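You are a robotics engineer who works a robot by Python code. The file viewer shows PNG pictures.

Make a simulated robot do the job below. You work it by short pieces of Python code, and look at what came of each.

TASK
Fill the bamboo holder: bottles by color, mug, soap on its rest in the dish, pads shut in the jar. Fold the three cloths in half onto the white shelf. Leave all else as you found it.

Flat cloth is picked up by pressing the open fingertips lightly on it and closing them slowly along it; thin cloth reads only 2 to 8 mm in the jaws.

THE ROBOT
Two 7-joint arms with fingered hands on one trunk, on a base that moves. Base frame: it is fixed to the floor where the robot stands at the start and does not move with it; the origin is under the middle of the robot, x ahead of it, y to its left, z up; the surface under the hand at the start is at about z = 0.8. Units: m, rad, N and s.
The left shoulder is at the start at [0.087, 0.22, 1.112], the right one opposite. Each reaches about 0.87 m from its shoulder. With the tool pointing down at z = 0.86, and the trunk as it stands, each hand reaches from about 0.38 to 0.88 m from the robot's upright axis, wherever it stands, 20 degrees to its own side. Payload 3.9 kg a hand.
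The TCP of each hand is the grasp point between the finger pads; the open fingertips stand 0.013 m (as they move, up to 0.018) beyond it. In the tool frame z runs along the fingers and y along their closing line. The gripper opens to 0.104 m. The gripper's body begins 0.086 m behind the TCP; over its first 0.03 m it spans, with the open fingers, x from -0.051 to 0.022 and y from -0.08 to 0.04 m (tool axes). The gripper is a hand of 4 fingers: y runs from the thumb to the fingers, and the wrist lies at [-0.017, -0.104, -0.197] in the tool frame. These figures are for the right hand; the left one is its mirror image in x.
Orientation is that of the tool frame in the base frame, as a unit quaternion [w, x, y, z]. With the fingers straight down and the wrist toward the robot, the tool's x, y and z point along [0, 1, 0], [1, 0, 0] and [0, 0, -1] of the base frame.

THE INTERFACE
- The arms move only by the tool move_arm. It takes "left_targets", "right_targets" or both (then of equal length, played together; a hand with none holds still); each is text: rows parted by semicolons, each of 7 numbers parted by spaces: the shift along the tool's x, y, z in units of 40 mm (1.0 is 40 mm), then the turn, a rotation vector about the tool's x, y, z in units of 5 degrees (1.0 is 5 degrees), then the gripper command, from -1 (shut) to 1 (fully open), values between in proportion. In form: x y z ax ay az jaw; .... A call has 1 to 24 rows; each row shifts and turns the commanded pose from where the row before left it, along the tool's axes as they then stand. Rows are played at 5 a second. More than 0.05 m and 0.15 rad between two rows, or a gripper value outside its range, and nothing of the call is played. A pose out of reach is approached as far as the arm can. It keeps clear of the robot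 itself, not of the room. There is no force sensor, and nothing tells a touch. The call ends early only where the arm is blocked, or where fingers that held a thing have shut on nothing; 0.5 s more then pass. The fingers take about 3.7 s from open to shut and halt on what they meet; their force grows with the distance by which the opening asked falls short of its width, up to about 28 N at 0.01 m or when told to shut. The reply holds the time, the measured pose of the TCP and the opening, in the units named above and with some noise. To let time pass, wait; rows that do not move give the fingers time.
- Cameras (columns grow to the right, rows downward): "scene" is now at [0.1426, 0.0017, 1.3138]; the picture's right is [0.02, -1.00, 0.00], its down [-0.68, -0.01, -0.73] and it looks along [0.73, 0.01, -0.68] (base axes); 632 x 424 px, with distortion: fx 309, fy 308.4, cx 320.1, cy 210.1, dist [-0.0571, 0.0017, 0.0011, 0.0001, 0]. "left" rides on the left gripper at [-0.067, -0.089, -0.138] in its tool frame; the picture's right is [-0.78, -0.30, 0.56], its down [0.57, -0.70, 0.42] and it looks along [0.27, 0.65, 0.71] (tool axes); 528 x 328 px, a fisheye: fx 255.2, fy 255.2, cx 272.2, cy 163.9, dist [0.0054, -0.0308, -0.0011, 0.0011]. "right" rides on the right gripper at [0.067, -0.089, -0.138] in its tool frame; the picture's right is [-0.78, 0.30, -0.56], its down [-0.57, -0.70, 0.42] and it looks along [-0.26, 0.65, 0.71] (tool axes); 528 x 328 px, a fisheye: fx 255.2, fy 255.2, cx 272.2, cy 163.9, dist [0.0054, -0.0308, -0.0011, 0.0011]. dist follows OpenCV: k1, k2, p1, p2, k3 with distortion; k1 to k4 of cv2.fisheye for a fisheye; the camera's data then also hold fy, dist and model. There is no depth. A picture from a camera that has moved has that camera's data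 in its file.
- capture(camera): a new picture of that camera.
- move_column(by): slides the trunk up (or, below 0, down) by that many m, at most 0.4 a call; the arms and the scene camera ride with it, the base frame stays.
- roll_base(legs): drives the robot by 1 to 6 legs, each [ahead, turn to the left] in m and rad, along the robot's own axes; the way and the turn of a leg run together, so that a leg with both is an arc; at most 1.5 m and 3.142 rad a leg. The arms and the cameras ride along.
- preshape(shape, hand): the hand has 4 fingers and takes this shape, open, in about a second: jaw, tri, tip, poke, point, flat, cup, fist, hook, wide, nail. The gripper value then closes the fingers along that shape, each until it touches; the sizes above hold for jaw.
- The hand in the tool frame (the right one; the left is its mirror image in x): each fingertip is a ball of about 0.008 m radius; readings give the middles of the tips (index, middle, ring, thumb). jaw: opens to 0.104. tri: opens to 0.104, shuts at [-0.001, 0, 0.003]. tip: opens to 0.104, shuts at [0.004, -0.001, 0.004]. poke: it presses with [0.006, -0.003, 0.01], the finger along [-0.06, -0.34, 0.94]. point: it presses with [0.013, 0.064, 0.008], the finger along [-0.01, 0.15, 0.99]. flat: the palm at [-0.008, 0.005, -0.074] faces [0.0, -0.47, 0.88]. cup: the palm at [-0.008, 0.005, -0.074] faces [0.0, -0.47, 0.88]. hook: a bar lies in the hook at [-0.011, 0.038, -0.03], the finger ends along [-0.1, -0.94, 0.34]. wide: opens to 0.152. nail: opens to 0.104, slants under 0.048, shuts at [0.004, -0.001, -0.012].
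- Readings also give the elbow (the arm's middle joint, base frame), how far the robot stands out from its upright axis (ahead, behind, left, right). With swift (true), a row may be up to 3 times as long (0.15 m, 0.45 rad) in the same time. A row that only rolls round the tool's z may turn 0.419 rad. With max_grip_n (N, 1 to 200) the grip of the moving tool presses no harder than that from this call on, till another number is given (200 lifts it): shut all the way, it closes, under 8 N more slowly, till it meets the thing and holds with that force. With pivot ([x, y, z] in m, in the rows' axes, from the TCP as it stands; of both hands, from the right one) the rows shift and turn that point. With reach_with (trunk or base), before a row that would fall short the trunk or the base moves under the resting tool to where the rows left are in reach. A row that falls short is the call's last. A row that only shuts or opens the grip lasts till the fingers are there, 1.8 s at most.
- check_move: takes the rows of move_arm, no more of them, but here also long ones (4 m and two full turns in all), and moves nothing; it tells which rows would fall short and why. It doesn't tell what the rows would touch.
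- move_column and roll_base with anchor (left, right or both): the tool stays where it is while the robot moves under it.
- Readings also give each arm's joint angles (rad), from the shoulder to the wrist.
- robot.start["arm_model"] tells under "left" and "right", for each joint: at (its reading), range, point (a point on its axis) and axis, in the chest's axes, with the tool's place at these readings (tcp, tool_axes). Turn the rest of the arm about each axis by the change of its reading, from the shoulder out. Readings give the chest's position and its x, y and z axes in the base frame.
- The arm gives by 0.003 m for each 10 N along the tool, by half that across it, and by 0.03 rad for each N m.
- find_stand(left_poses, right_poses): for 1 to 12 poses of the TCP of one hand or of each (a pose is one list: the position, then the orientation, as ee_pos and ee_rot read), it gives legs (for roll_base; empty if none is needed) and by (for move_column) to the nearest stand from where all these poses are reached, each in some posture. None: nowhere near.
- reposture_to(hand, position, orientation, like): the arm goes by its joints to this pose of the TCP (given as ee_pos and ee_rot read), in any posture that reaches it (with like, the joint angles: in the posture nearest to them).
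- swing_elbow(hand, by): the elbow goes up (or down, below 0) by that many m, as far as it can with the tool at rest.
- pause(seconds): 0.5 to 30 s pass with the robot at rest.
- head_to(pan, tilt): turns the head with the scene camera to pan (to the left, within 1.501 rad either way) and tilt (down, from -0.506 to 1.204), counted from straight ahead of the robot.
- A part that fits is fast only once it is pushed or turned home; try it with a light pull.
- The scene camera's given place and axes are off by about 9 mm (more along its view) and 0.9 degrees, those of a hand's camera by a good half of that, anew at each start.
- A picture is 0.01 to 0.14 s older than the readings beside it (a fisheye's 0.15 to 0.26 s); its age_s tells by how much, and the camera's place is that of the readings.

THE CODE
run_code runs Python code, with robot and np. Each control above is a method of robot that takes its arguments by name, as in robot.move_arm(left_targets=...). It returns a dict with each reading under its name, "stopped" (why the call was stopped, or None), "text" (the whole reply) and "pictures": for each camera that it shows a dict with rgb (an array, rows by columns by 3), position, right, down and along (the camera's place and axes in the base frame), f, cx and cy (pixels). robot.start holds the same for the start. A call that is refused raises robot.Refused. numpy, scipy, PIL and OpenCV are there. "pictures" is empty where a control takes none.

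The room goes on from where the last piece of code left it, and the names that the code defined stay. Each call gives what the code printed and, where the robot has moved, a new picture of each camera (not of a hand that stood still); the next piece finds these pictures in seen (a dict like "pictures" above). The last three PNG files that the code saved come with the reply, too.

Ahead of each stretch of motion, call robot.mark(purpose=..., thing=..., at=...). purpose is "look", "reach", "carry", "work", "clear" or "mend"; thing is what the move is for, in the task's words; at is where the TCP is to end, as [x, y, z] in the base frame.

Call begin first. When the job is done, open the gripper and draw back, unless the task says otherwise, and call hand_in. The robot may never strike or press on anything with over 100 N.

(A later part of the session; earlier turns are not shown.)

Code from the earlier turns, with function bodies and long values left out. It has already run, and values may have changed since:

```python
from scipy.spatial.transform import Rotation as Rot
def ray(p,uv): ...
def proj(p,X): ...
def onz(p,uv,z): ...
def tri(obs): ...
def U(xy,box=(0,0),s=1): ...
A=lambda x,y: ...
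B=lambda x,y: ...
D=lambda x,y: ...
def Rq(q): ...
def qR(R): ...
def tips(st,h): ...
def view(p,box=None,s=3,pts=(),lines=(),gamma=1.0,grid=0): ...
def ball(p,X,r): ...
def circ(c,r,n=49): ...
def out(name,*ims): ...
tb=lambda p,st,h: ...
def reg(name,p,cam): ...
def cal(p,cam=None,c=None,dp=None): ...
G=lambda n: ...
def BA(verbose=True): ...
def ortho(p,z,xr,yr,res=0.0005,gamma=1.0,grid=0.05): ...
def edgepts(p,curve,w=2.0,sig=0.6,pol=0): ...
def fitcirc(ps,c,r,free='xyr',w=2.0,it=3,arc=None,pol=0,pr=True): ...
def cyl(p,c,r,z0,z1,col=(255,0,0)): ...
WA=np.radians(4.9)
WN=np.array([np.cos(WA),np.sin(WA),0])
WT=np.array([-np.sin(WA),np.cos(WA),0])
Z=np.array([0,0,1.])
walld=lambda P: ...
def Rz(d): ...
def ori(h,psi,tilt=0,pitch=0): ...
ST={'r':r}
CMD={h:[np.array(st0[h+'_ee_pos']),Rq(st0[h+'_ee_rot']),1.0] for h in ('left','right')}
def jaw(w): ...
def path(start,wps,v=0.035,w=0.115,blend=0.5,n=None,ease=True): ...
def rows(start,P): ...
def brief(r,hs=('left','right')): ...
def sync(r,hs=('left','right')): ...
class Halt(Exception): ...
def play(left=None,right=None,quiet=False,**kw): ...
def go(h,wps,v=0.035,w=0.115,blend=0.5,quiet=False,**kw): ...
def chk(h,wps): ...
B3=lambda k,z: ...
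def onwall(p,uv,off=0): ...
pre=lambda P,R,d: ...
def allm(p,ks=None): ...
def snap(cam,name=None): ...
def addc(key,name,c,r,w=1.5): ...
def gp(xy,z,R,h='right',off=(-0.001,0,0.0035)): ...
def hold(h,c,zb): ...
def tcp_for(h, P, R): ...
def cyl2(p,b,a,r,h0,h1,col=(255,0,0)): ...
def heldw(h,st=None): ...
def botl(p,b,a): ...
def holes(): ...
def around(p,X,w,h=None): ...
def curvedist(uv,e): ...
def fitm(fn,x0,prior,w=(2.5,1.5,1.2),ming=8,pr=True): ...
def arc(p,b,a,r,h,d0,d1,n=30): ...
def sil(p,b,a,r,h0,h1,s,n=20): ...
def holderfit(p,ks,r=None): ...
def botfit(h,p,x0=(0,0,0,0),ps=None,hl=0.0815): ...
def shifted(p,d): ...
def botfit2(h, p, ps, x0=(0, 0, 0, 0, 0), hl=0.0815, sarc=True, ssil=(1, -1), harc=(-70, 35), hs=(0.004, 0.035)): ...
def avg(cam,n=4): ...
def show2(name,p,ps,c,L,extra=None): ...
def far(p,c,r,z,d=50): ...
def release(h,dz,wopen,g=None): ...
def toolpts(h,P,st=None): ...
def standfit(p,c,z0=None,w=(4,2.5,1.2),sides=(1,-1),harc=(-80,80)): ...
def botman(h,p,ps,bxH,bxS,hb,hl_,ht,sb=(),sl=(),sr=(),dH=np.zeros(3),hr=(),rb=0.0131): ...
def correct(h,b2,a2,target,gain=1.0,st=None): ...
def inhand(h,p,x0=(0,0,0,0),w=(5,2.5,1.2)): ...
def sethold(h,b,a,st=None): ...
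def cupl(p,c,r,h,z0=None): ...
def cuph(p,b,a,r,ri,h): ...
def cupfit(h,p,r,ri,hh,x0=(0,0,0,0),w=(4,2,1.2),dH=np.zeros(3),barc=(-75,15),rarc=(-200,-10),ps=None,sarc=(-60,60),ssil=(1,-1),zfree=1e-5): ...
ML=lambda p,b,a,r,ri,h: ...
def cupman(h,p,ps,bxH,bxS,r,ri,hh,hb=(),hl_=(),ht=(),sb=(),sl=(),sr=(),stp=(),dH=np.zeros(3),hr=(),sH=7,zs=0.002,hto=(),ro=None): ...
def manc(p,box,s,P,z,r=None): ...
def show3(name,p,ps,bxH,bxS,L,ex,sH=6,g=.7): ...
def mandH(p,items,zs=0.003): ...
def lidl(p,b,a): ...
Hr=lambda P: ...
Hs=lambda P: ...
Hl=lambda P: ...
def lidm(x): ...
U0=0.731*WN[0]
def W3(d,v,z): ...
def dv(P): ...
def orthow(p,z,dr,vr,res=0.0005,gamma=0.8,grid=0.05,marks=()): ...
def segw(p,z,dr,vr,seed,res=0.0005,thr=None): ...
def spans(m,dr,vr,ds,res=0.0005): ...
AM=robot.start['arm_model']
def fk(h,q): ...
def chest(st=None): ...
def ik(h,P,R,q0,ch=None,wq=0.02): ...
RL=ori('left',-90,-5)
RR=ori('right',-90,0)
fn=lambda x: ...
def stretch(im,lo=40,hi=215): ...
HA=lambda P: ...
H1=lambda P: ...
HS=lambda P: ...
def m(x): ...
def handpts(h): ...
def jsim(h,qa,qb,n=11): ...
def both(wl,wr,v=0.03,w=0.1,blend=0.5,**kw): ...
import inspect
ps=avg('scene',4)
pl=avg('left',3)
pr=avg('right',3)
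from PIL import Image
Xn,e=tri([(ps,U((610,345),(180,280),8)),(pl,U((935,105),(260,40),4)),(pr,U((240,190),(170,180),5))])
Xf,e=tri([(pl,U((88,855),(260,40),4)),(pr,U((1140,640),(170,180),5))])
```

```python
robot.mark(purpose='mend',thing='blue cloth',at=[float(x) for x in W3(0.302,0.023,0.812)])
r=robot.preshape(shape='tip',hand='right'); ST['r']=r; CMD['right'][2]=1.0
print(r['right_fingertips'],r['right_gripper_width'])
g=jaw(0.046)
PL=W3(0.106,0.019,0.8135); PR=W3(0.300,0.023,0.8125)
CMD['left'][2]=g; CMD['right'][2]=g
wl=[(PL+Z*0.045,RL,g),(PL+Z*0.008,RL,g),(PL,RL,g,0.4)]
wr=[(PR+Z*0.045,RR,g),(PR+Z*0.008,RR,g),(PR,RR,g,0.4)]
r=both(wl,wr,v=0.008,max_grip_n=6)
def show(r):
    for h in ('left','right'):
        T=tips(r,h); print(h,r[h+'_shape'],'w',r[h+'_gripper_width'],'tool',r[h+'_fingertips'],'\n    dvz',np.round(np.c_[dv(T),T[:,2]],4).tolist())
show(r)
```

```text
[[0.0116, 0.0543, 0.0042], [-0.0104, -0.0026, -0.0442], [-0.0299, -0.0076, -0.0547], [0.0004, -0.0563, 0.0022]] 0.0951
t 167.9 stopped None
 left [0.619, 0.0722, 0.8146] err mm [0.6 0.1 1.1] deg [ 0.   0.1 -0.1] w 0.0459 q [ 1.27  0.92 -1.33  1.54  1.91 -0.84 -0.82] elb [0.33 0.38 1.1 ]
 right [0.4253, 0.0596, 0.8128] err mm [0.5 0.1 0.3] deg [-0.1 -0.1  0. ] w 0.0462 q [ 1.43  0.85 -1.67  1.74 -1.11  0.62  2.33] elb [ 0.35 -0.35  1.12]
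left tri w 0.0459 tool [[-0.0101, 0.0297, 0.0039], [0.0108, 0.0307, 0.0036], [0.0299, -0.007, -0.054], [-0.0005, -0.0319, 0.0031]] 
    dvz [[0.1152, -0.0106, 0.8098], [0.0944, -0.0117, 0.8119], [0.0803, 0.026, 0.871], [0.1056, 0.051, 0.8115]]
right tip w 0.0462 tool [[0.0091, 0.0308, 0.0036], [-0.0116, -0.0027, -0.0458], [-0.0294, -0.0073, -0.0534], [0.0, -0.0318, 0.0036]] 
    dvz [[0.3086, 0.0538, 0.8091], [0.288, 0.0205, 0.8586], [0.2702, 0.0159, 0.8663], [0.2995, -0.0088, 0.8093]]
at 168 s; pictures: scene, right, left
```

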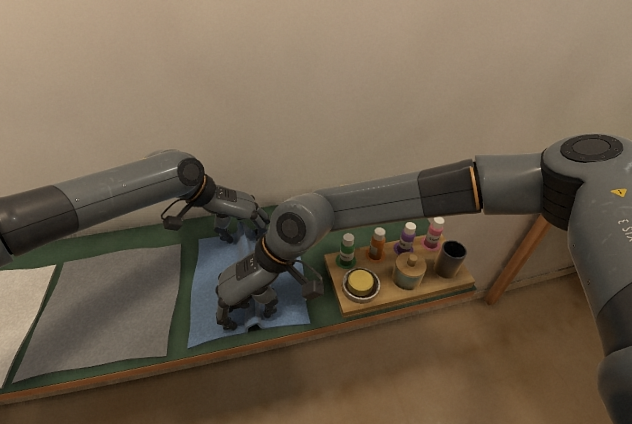

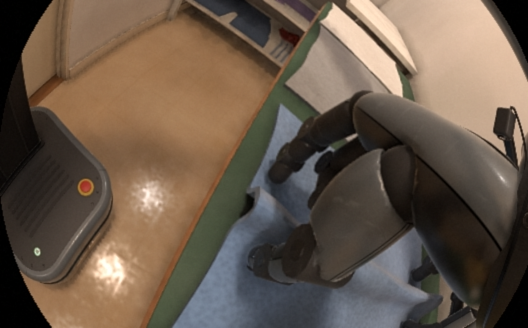

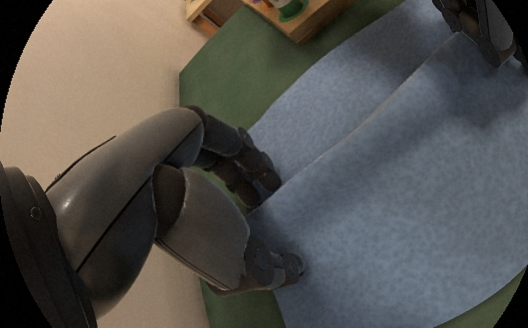

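```python
ws=[0.0405,0.035,0.0295,0.024,0.0185,0.013]
PLs=[(PL,RL,jaw(w)) for w in ws]+[(PL+Z*0.001,RL,-1.0)]*1+[(PL+Z*0.002,RL,-1.0)]*3
PRs=[(PR,RR,jaw(w)) for w in ws]+[(PR+Z*0.001,RR,-1.0)]*1+[(PR+Z*0.002,RR,-1.0)]*3
r=play(left=PLs,right=PRs,max_grip_n=6); show(r); LOG=[r]
pl=snap('left'); pr=snap('right'); ps=snap('scene')
out('a.png',view(pl,(170,110,400,328),3,gamma=0.7),view(pr,(180,110,410,328),3,gamma=0.7))
```

```text
t 170.6 stopped None
 left [0.6191, 0.0718, 0.8147] err mm [ 0.7 -0.3 -0.8] deg [0.  0.1 0. ] w 0.0170 q [ 1.27  0.92 -1.33  1.54  1.91 -0.84 -0.82] elb [0.33 0.38 1.1 ]
 right [0.4253, 0.059, 0.8145] err mm [ 0.5 -0.5  0. ] deg [-0.1 -0.1  0. ] w 0.0152 q [ 1.43  0.85 -1.67  1.74 -1.11  0.62  2.33] elb [ 0.35 -0.35  1.13]
left tri w 0.017 tool [[-0.0084, 0.0127, 0.0024], [0.0111, 0.0131, 0.0016], [0.0303, -0.0046, -0.0639], [-0.002, -0.0112, 0.0008]] 
    dvz [[0.1135, 0.006, 0.8116], [0.0942, 0.0056, 0.8141], [0.0807, 0.0233, 0.881], [0.1073, 0.0299, 0.8137]]
right tip w 0.0152 tool [[0.0077, 0.0096, 0.0021], [-0.0111, -0.002, -0.0562], [-0.0297, -0.0057, -0.0636], [0.0008, -0.0113, 0.0012]] 
    dvz [[0.3072, 0.032, 0.8124], [0.2885, 0.0206, 0.8707], [0.27, 0.0169, 0.8782], [0.3003, 0.0112, 0.8133]]
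at 171 s; pictures: scene, right, left, a.png
```

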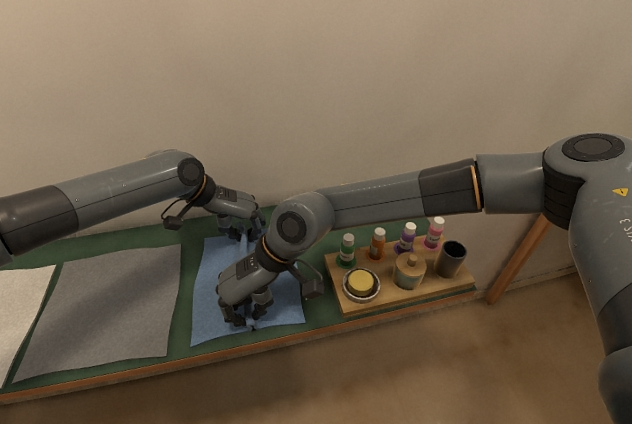

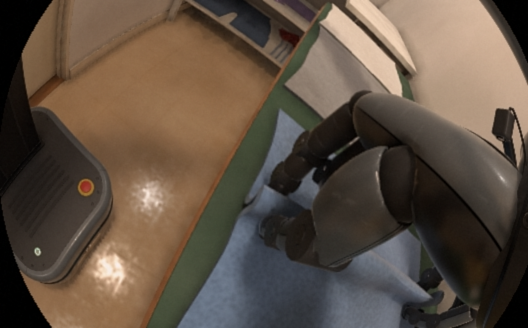

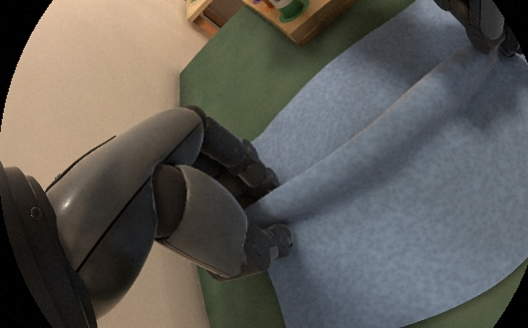

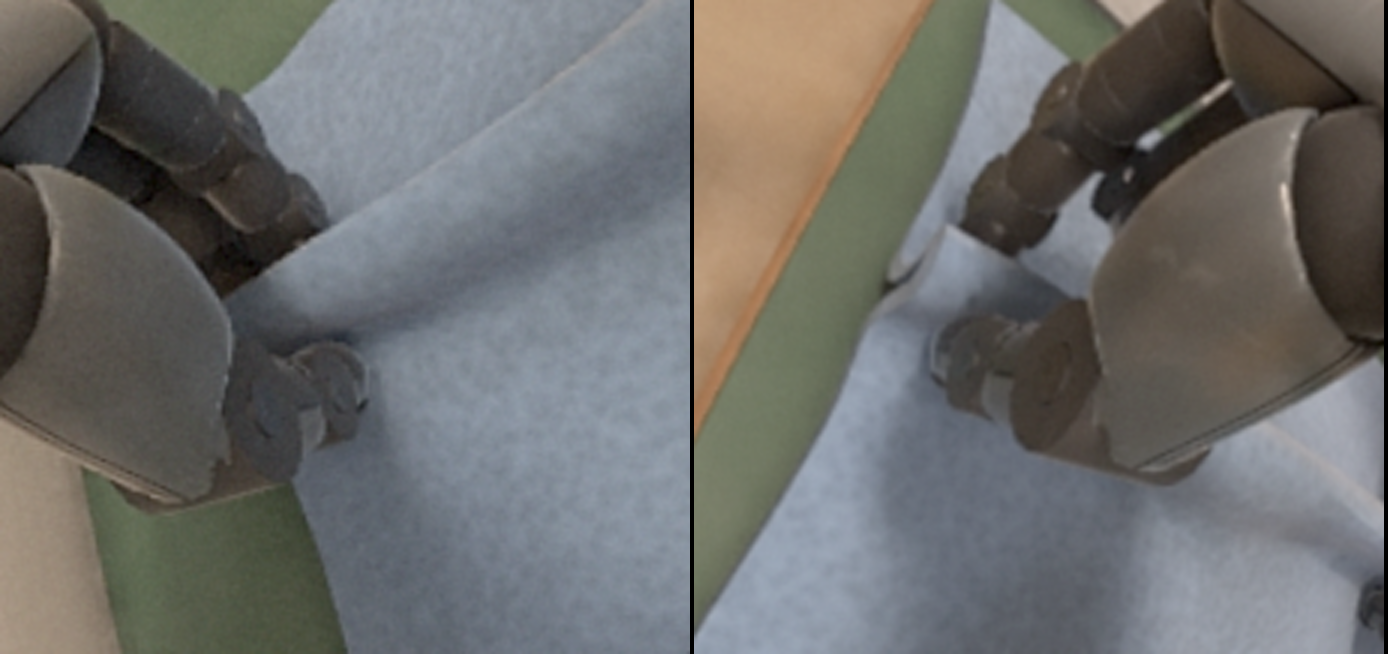

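```python
zs=[0.003,0.005,0.008,0.012,0.016,0.020,0.023,0.025]
r=play(left=[(PL+Z*z,RL,-1.0) for z in zs],right=[(PR+Z*z,RR,-1.0) for z in zs]); show(r); LOG.append(r)
pl=snap('left'); pr=snap('right'); ps=snap('scene')
out('a.png',view(pl,(170,110,400,328),3,gamma=0.7),view(pr,(180,110,410,328),3,gamma=0.7))
out('b.png',view(ps,(160,190,340,360),5,gamma=0.7))
```

```text
t 172.6 stopped None
 left [0.6193, 0.0722, 0.838] err mm [ 0.9  0.1 -0.5] deg [ 0.   0.1 -0.1] w 0.0111 q [ 1.29  0.94 -1.31  1.57  1.92 -0.87 -0.79] elb [0.33 0.38 1.11]
 right [0.4252, 0.0591, 0.8373] err mm [ 0.4 -0.4 -0.2] deg [-0.1 -0.1  0. ] w 0.0152 q [ 1.47  0.88 -1.65  1.77 -1.09  0.65  2.35] elb [ 0.35 -0.35  1.14]
left tri w 0.0111 tool [[-0.0079, 0.0112, 0.0033], [0.0114, 0.0112, 0.0029], [0.0303, -0.0046, -0.0639], [-0.0006, -0.0098, 0.001]] 
    dvz [[0.1127, 0.0078, 0.834], [0.0935, 0.0078, 0.8361], [0.0804, 0.0236, 0.9043], [0.1056, 0.0288, 0.837]]
right tip w 0.0152 tool [[0.0077, 0.0096, 0.0021], [-0.0111, -0.002, -0.0562], [-0.0297, -0.0057, -0.0636], [0.0008, -0.0113, 0.0012]] 
    dvz [[0.3073, 0.0322, 0.8352], [0.2886, 0.0207, 0.8935], [0.2701, 0.017, 0.901], [0.3004, 0.0113, 0.8361]]
at 173 s; pictures: scene, right, left, a.png, b.png
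```

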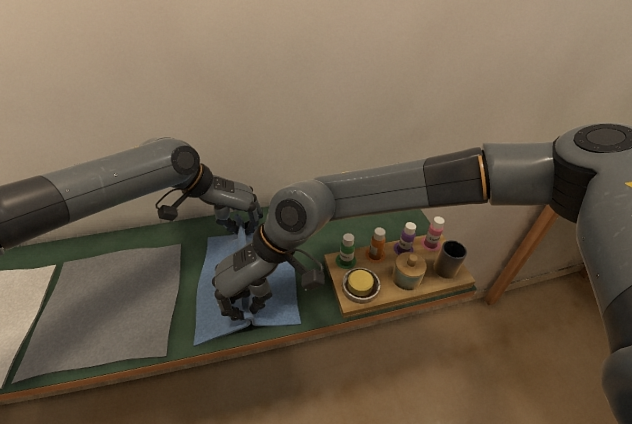

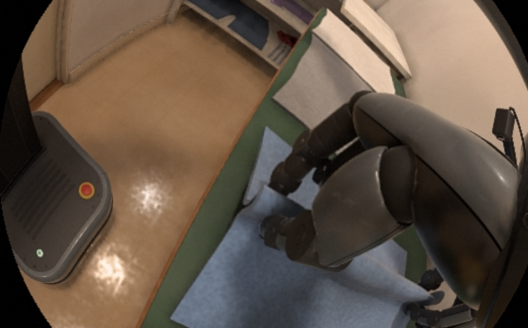

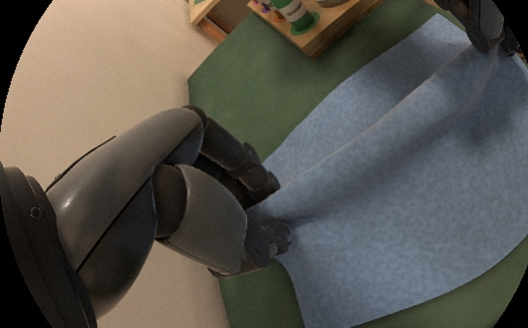

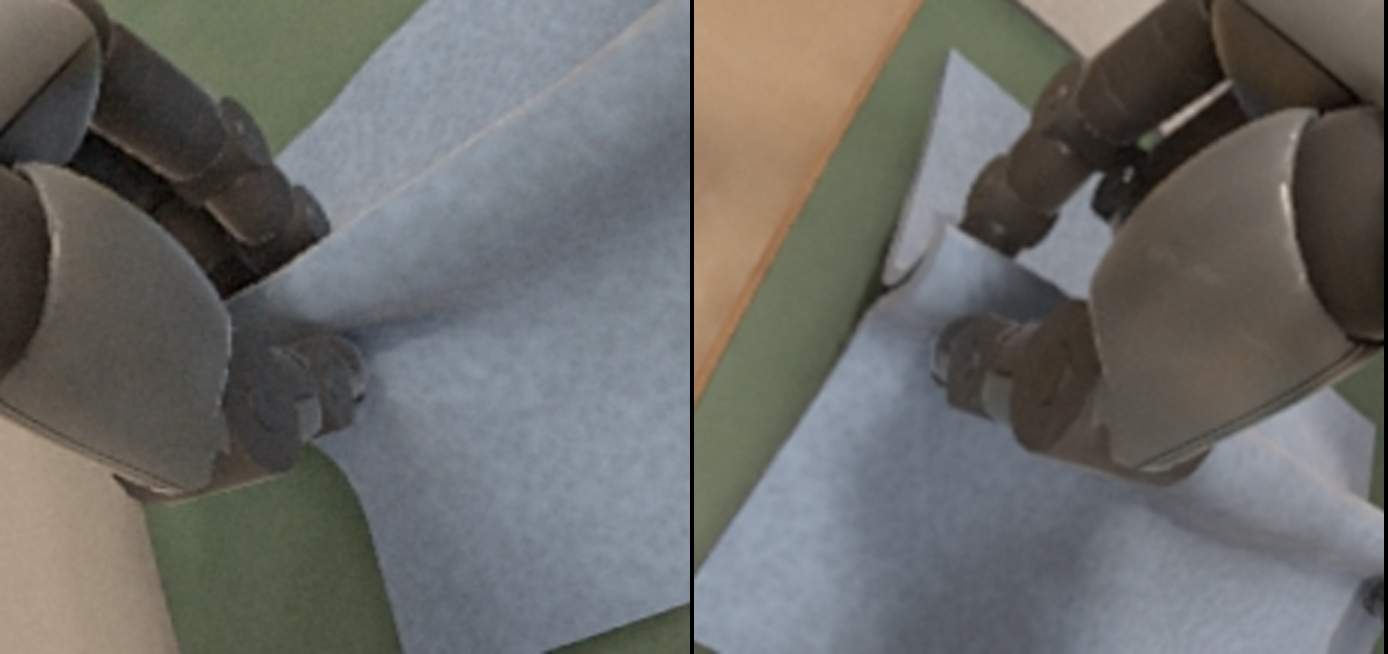

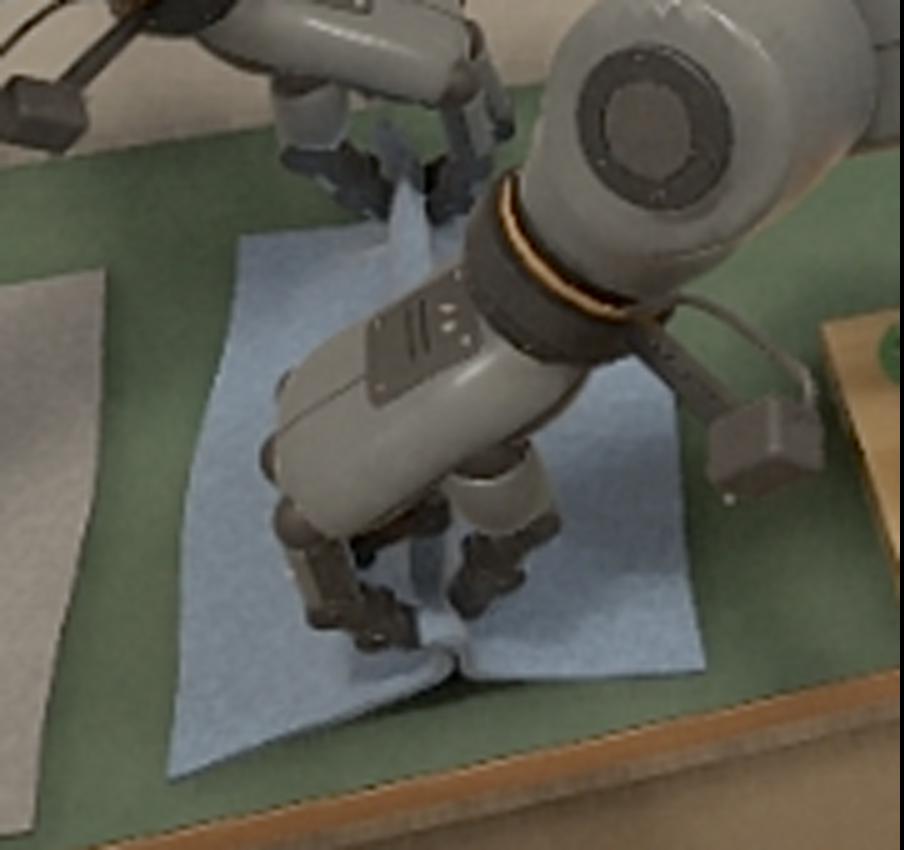

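```python
robot.mark(purpose='carry',thing='blue cloth',at=[float(x) for x in PR+Z*0.165])
r=both([(PL+Z*0.165,RL,-1.0)],[(PR+Z*0.166,RR,-1.0)],v=0.014); show(r); LOG.append(r)
pl=snap('left'); pr=snap('right'); ps=snap('scene')
out('a.png',view(pl,None,2,gamma=0.7)); out('c.png',view(pr,None,2,gamma=0.7))
out('b.png',view(ps,(120,130,380,360),4,gamma=0.7))
```

```text
t 175.5 stopped None
 left [0.6187, 0.0722, 0.9786] err mm [0.3 0.1 0.1] deg [ 0.   0.1 -0.1] w 0.0111 q [ 1.47  1.02 -1.2   1.59  2.03 -1.08 -0.7 ] elb [0.32 0.38 1.17]
 right [0.4254, 0.0599, 0.9788] err mm [0.6 0.4 0.3] deg [ 0.   0.  -0.1] w 0.0152 q [ 1.66  0.99 -1.5   1.82 -0.94  0.87  2.44] elb [ 0.33 -0.36  1.2 ]
left tri w 0.0111 tool [[-0.0079, 0.0112, 0.0033], [0.0114, 0.0112, 0.0029], [0.0303, -0.0046, -0.0639], [-0.0006, -0.0098, 0.001]] 
    dvz [[0.1133, 0.0079, 0.9746], [0.0941, 0.0079, 0.9767], [0.081, 0.0236, 1.0449], [0.1062, 0.0289, 0.9776]]
right tip w 0.0152 tool [[0.0077, 0.0096, 0.0021], [-0.0111, -0.002, -0.0562], [-0.0297, -0.0057, -0.0636], [0.0008, -0.0113, 0.0012]] 
    dvz [[0.3071, 0.033, 0.9767], [0.2883, 0.0213, 1.035], [0.2697, 0.0176, 1.0424], [0.3002, 0.012, 0.9776]]
at 176 s; pictures: scene, right, left, a.png, c.png, b.png
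```

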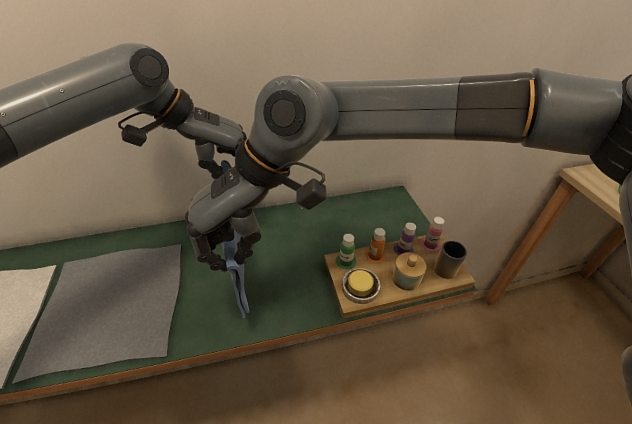

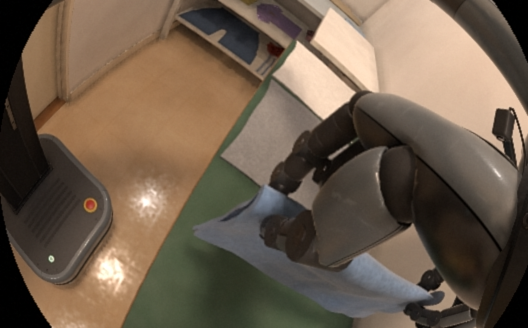

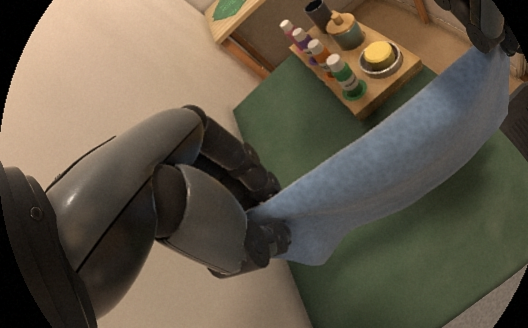

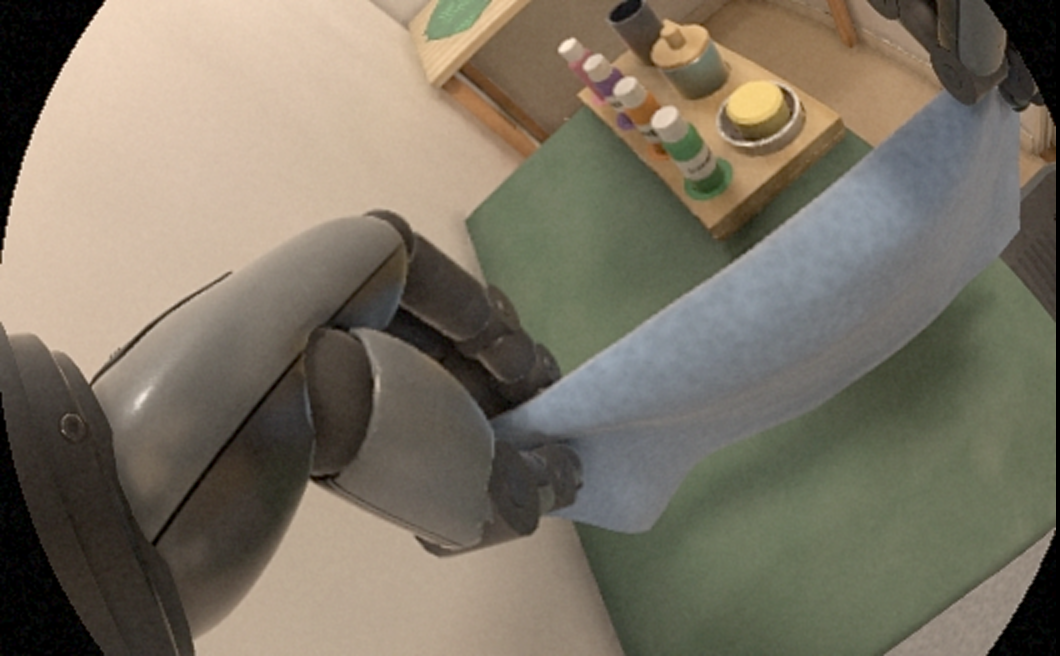

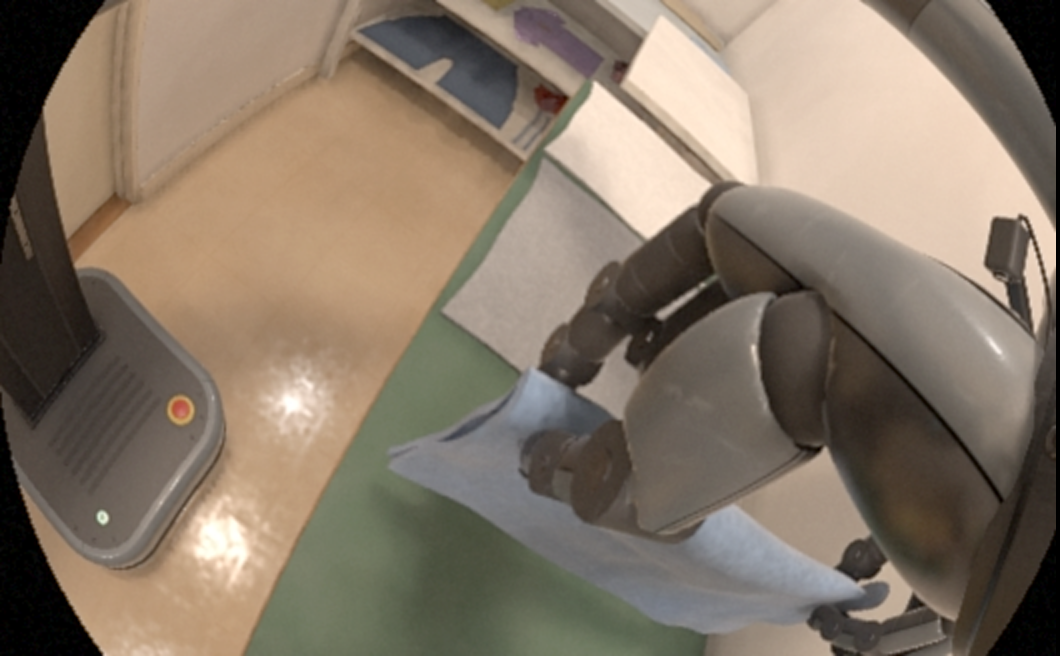

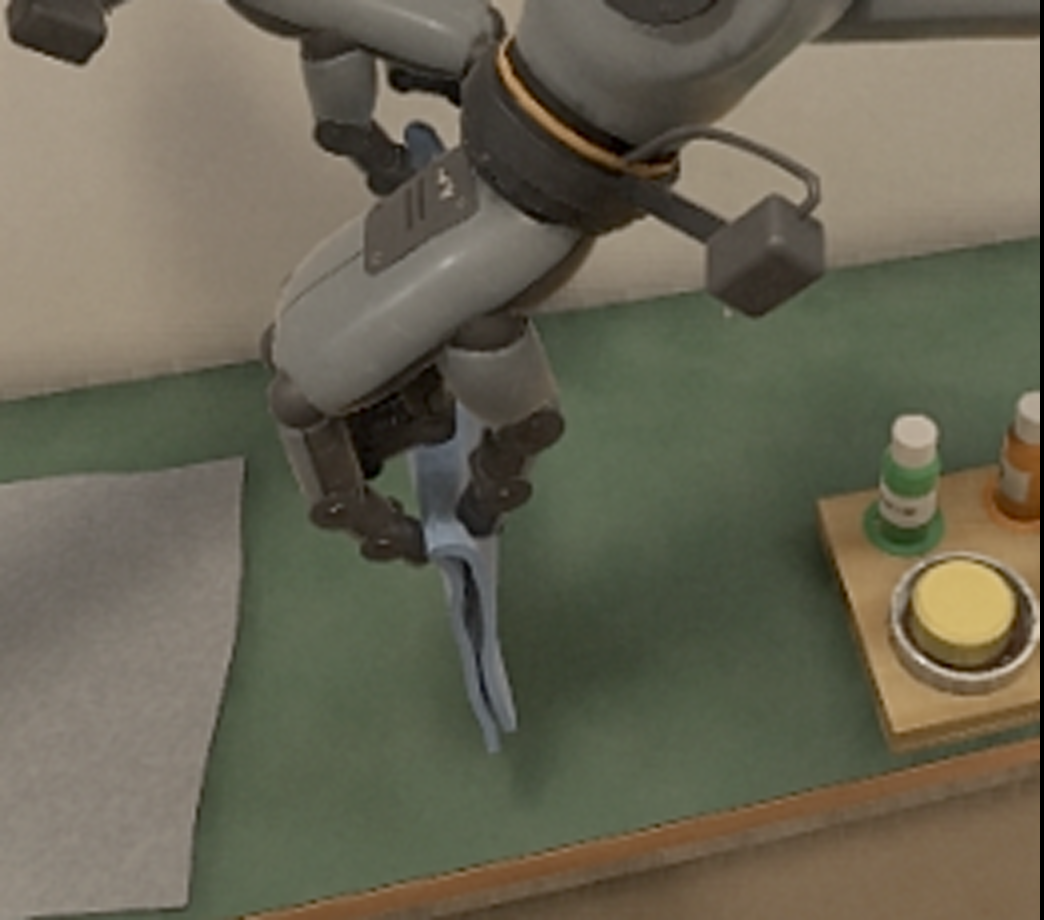

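```python
robot.mark(purpose='look',thing='white shelf',at=[float(x) for x in CMD['right'][0]])
r=robot.head_to(pan=1.42,tilt=0.55); ST['r']=r
ph=avg('scene',4); PH0=ph
out('a.png',view(ph,None,2,gamma=0.8))
print(r['stands out'],r['left_elbow'],r['right_elbow'],r['chest position'],U0)
```

```text
[0.66, 0.24, 0.45, 0.44] [0.325, 0.3839, 1.1659] [0.331, -0.364, 1.2021] [0.0004, -0.0001, 1.1096] 0.7283284115155526
at 178 s; pictures: scene, a.png
```

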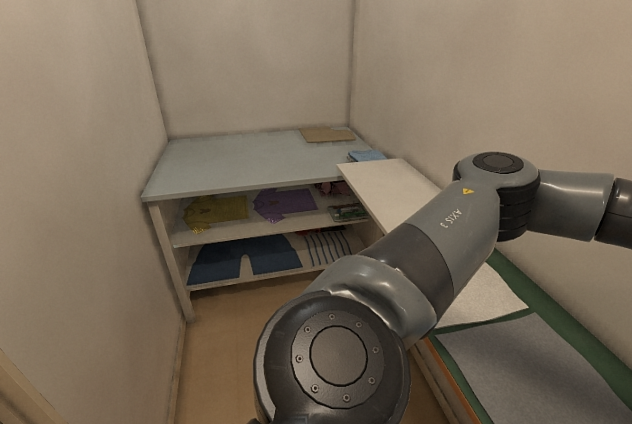

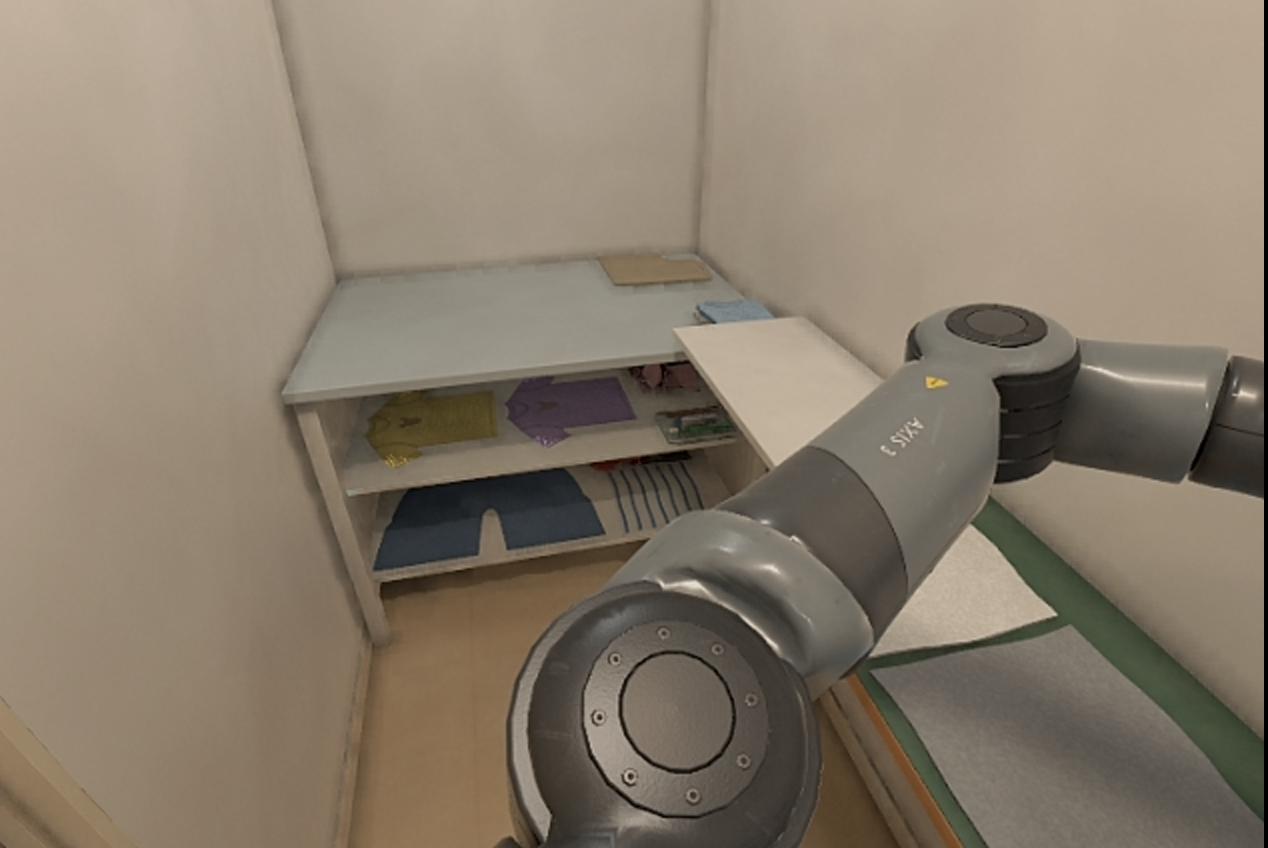

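```python
def uvw(P): P=np.array(P); return np.round([P[:2]@WN[:2],P[:2]@WT[:2],P[2]],3)
for nm,xy,z in [('wall floor',(372,650),0),('wall floor2',(352,835),0),('leg foot',(383,645),0),('rail',(825,720),0),('rail2',(890,845),0),('railb',(838,700),0),('railb2',(925,845),0),('shelf FL',(673,328),0.835),('shelf BL',(805,317),0.835),('shelf front',(770,468),0.835),('table edge',(855,678),0.8),('table edge2',(962,846),0.8)]:
    print(nm,uvw(onz(ph,U(xy,(0,0),2),z)))
for z in (0.65,0.7,0.75,0.8):
    print(z,[uvw(onz(ph,U(xy,(0,0),2),z)) for xy in [(283,392),(680,352),(338,280),(697,253)]])
out('a.png',view(ph,(380,300,520,424),7,gamma=0.6))
out('b.png',view(pr,(0,0,400,200),3,gamma=0.7))
```

```text
wall floor [-0.344  1.264  0.   ]
wall floor2 [-0.339  0.797  0.   ]
leg foot [-0.317  1.274  0.   ]
rail [0.708 0.804 0.   ]
rail2 [0.704 0.52  0.   ]
railb [0.764 0.844 0.   ]
railb2 [0.772 0.501 0.   ]
shelf FL [0.435 1.231 0.835]
shelf BL [0.734 1.225 0.835]
shelf front [0.424 0.724 0.835]
table edge [0.382 0.412 0.8  ]
table edge2 [0.385 0.247 0.8  ]
0.65 [array([-0.431,  1.505,  0.65 ]), array([0.538, 1.491, 0.65 ]), array([-0.439,  2.339,  0.65 ]), array([0.871, 2.341, 0.65 ])]
0.7 [array([-0.394,  1.403,  0.7  ]), array([0.505, 1.39 , 0.7  ]), array([-0.402,  2.176,  0.7  ]), array([0.814, 2.178, 0.7  ])]
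0.75 [array([-0.357,  1.3  ,  0.75 ]), array([0.471, 1.288, 0.75 ]), array([-0.365,  2.013,  0.75 ]), array([0.756, 2.015, 0.75 ])]
0.8 [array([-0.321,  1.198,  0.8  ]), array([0.438, 1.187, 0.8  ]), array([-0.327,  1.85 ,  0.8  ]), array([0.698, 1.852, 0.8  ])]
at 178 s; pictures: a.png, b.png
```

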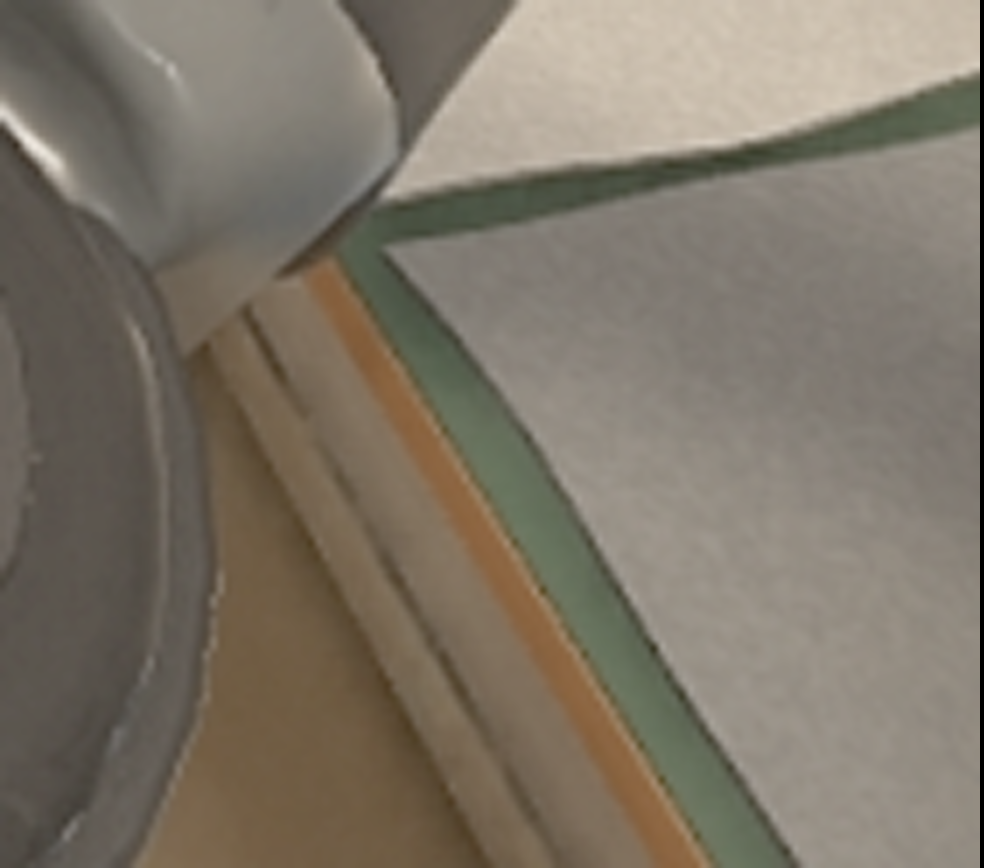

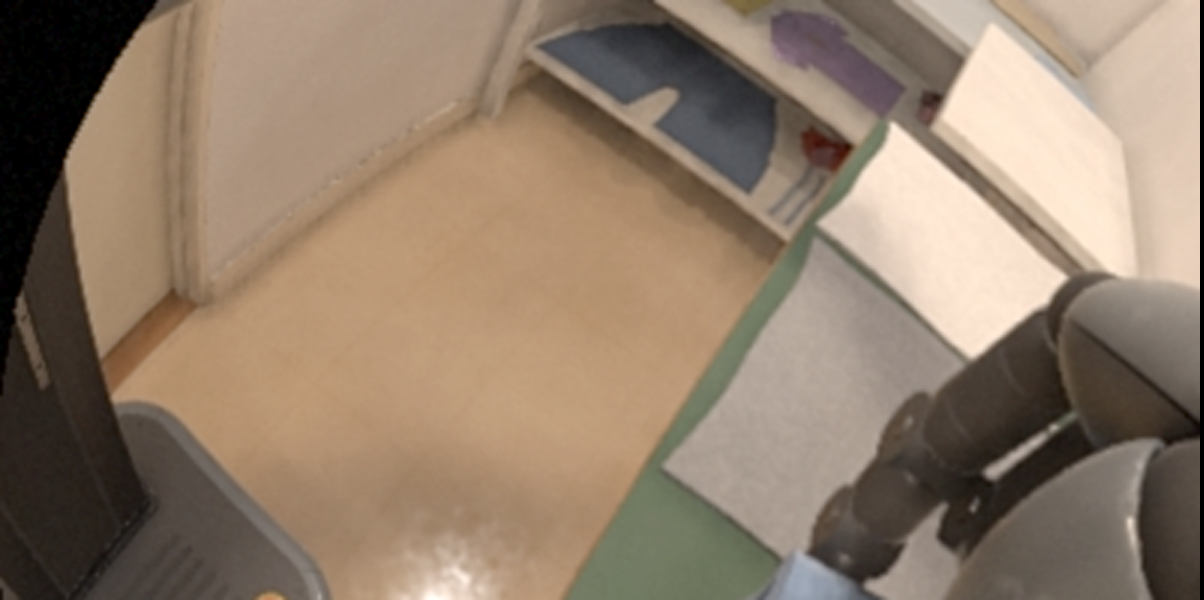

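```python
print(np.round(AM['left']['range'],2).tolist(),np.round(AM['right']['range'],2).tolist())
def vch(u,v,th,z=1.109): return (u*WN+v*WT+z*Z, Rz(np.degrees(WA)+th))
def lean(R,a):  # lean the hand body toward +v by a degrees
    return Rot.from_rotvec(-WN*np.radians(a)).as_matrix()@R
print(lean(np.eye(3),20)@Z)
qL=np.array(ST['r']['left_joint angles']); qR_=np.array(ST['r']['right_joint angles'])
def test(nm,ch,PLp,RLp,PRp,RRp):
    s=nm
    for h,P,R,q0 in (('left',PLp,RLp,qL),('right',PRp,RRp,qR_)):
        q,e=ik(h,P,R,q0,ch); rg=np.array(AM[h]['range']); p,S,pp,ax=fk(h,q); el=ch[0]+ch[1]@pp[3]
        s+='\n   %s e %.3f q %s marg %.2f elb %s'%(h,e,np.round(q,2),np.minimum(q-rg[:,0],rg[:,1]-q).min(),uvw(el))
    print(s)
RL2=ori('left',-90,-10)
for vb in (0.80,):
    ch=vch(0.06,vb,0)
    test('A start',ch,W3(0.057,1.19,0.95),RL2,W3(0.251,1.19,0.95),RR)
    test('A end -v',ch,W3(0.057,1.07,0.857),lean(RL2,-22),W3(0.251,1.07,0.857),lean(RR,-22))
    test('C end -v',ch,W3(0.057,0.72,0.857),lean(RL2,-22),W3(0.251,0.72,0.857),lean(RR,-22))
    test('C end +v',ch,W3(0.057,0.85,0.857),lean(RL2,22),W3(0.251,0.85,0.857),lean(RR,22))
    for th in (-30,-40,-50):
        test('grey %d'%th,vch(0.06,vb,th),W3(0.106,0.285,0.812),RL,W3(0.3,0.285,0.812),RR)
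    for th in (0,-15,-25):
        test('white %d'%th,vch(0.06,vb,th),W3(0.106,0.55,0.812),RL,W3(0.3,0.55,0.812),RR)
```

```text
[[-1.15, 2.97], [-0.4, 2.57], [-2.57, 2.57], [0.03, 2.51], [-2.86, 2.86], [-2.01, 2.01], [-3.0, 3.0]] [[-1.15, 2.97], [-0.4, 2.57], [-2.57, 2.57], [0.03, 2.51], [-2.86, 2.86], [-2.01, 2.01], [-3.0, 3.0]]
[-0.0292  0.3408  0.9397]
A start
   left e 0.000 q [ 1.33  1.4  -1.25  1.23  2.36 -1.37 -1.55] marg 0.50 elb [0.305 1.26  1.169]
   right e 0.001 q [ 1.97 -0.17 -1.73  0.67 -0.6   0.81  2.52] marg 0.23 elb [0.376 0.763 1.175]
A end -v
   left e 0.000 q [ 1.28  1.23 -1.32  1.67  1.76 -1.13 -1.  ] marg 0.84 elb [0.339 1.239 1.14 ]
   right e 0.000 q [ 1.48  0.43 -1.65  1.78  1.01 -0.19  0.47] marg 0.73 elb [0.44  0.567 1.102]
C end -v
   left e 0.000 q [ 1.48  0.4  -1.33  1.3   1.5  -1.18 -0.47] marg 0.80 elb [0.44  1.023 1.107]
   right e 0.000 q [ 1.27  1.47 -1.81  2.08 -0.22  0.56  1.24] marg 0.43 elb [0.281 0.324 1.153]
C end +v
   left e 0.000 q [ 1.28  1.03 -1.34  1.55  2.52 -0.68 -1.38] marg 0.34 elb [0.376 1.201 1.115]
   right e 0.000 q [ 1.6   0.71 -1.57  1.69 -1.37  1.04  2.81] marg 0.19 elb [0.427 0.502 1.164]
grey -30
   left e 0.263 q [ 1.48 -0.09 -1.27  0.37  1.59 -0.7  -0.41] marg 0.31 elb [0.406 0.706 1.072]
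   right e 0.000 q [ 1.33  1.01 -1.77  0.93 -0.6   1.46  0.97] marg 0.55 elb [0.138 0.297 1.114]
grey -40
   left e 0.002 q [ 1.41  0.22 -1.31  0.62  1.58 -0.76 -0.29] marg 0.58 elb [0.461 0.697 1.073]
   right e 0.001 q [ 1.38  0.64 -1.8   0.59 -0.58  1.58  0.92] marg 0.43 elb [0.147 0.334 1.089]
grey -50
   left e 0.000 q [ 1.29  0.66 -1.37  1.11  1.42 -0.71  0.03] marg 1.06 elb [0.531 0.723 1.078]
   right e 0.108 q [ 1.48  0.22 -2.57  0.22  0.17  1.67  0.77] marg 0.00 elb [0.152 0.389 1.068]
white 0
   left e 0.001 q [ 1.44  0.09 -1.36  1.05  1.63 -0.8  -0.46] marg 0.49 elb [0.425 0.941 1.072]
   right e 0.000 q [ 1.27  1.81 -1.88  2.08 -0.73  0.77  1.44] marg 0.44 elb [0.189 0.3   1.187]
white -15
   left e 0.000 q [ 1.33  0.56 -1.39  1.48  1.45 -0.73 -0.16] marg 0.96 elb [0.49  0.974 1.077]
   right e 0.000 q [ 1.34  1.39 -1.77  1.88 -0.78  0.84  1.56] marg 0.63 elb [0.176 0.29  1.155]
white -25
   left e 0.000 q [ 1.26  0.85 -1.4   1.69  1.36 -0.69 -0.01] marg 0.82 elb [0.521 0.983 1.087]
   right e 0.000 q [ 1.38  1.11 -1.73  1.73 -0.79  0.91  1.57] marg 0.79 elb [0.163 0.297 1.137]
at 178 s; pictures: none, as the robot has not moved
```

```python
robot.mark(purpose='carry',thing='blue cloth',at=[float(x) for x in W3(0.256,1.07,0.857)])
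D=-0.05*WN-0.03*WT
r=both([(CMD['left'][0]+D,RL,-1.0)],[(CMD['right'][0]+D,RR,-1.0)],v=0.02); print(r['stands out'])
r=robot.swing_elbow(hand='left',by=0.17); ST['r']=r; brief(r); show(r); print(r['stands out'],r['stopped'])
r=robot.head_to(pan=0.3,tilt=0.72); ST['r']=r
```

```text
t 178.9 stopped None
 left [0.5712, 0.0386, 0.9782] err mm [ 0.   0.7 -0.3] deg [ 0.1 -0.  -0.1] w 0.0111 q [ 1.51  1.08 -1.24  1.82  1.98 -0.98 -0.53] elb [0.32 0.39 1.18]
 right [0.3785, 0.0256, 0.9779] err mm [ 1.   0.3 -0.6] deg [ 0.1 -0.1 -0.1] w 0.0152 q [ 1.65  1.17 -1.5   2.04 -0.97  0.83  2.49] elb [ 0.3  -0.4   1.21]
[0.62, 0.24, 0.46, 0.48]
t 180.4 stopped None
 left [0.5718, 0.0383, 0.9778] err mm [ 0.6  0.4 -0.7] deg [ 0.1 -0.   0.2] w 0.0111 q [ 2.2   0.95 -2.09  1.7   2.77 -0.68 -1.01] elb [0.3  0.32 1.31]
 right [0.3783, 0.0248, 0.9775] err mm [ 0.8 -0.5 -1. ] deg [ 0.   0.  -0.1] w 0.0152 q [ 1.65  1.16 -1.5   2.04 -0.97  0.83  2.49] elb [ 0.3  -0.4   1.21]
left tri w 0.0111 tool [[-0.0079, 0.0112, 0.0033], [0.0114, 0.0112, 0.0029], [0.0303, -0.0046, -0.0639], [-0.0006, -0.0098, 0.001]] 
    dvz [[0.1629, -0.0219, 0.9738], [0.1437, -0.0218, 0.9759], [0.1308, -0.0062, 1.0441], [0.1559, -0.0009, 0.9768]]
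right tip w 0.0152 tool [[0.0077, 0.0096, 0.0021], [-0.0111, -0.002, -0.0562], [-0.0297, -0.0057, -0.0636], [0.0008, -0.0113, 0.0012]] 
    dvz [[0.357, 0.002, 0.9754], [0.3382, -0.0096, 1.0337], [0.3196, -0.0133, 1.0411], [0.3501, -0.0189, 0.9763]]
[0.62, 0.24, 0.4, 0.48] None
at 182 s; pictures: scene, right, left
```

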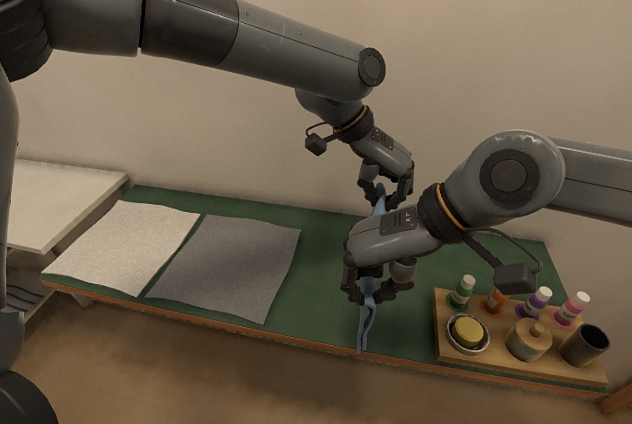

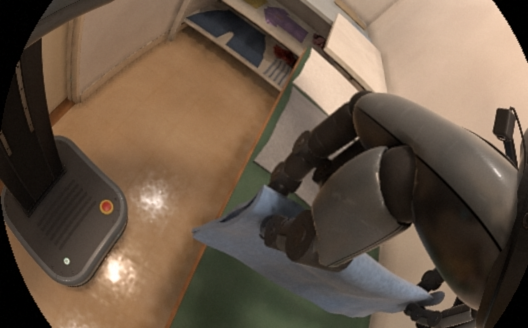

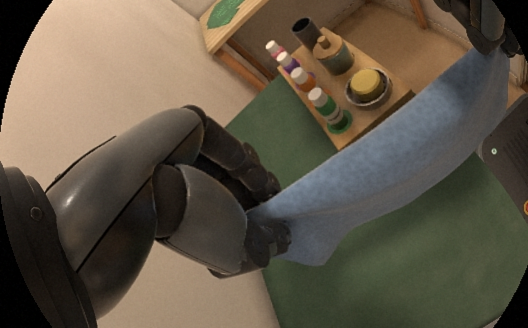

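```python
ps=avg('scene',4); PS1=ps
out('a.png',view(ps,(0,140,330,360),4,gamma=0.7))
out('b.png',orthow(ps,0.803,(0,0.40),(0.1,0.8),0.0006))
```

```text
at 182 s; pictures: a.png, b.png
```

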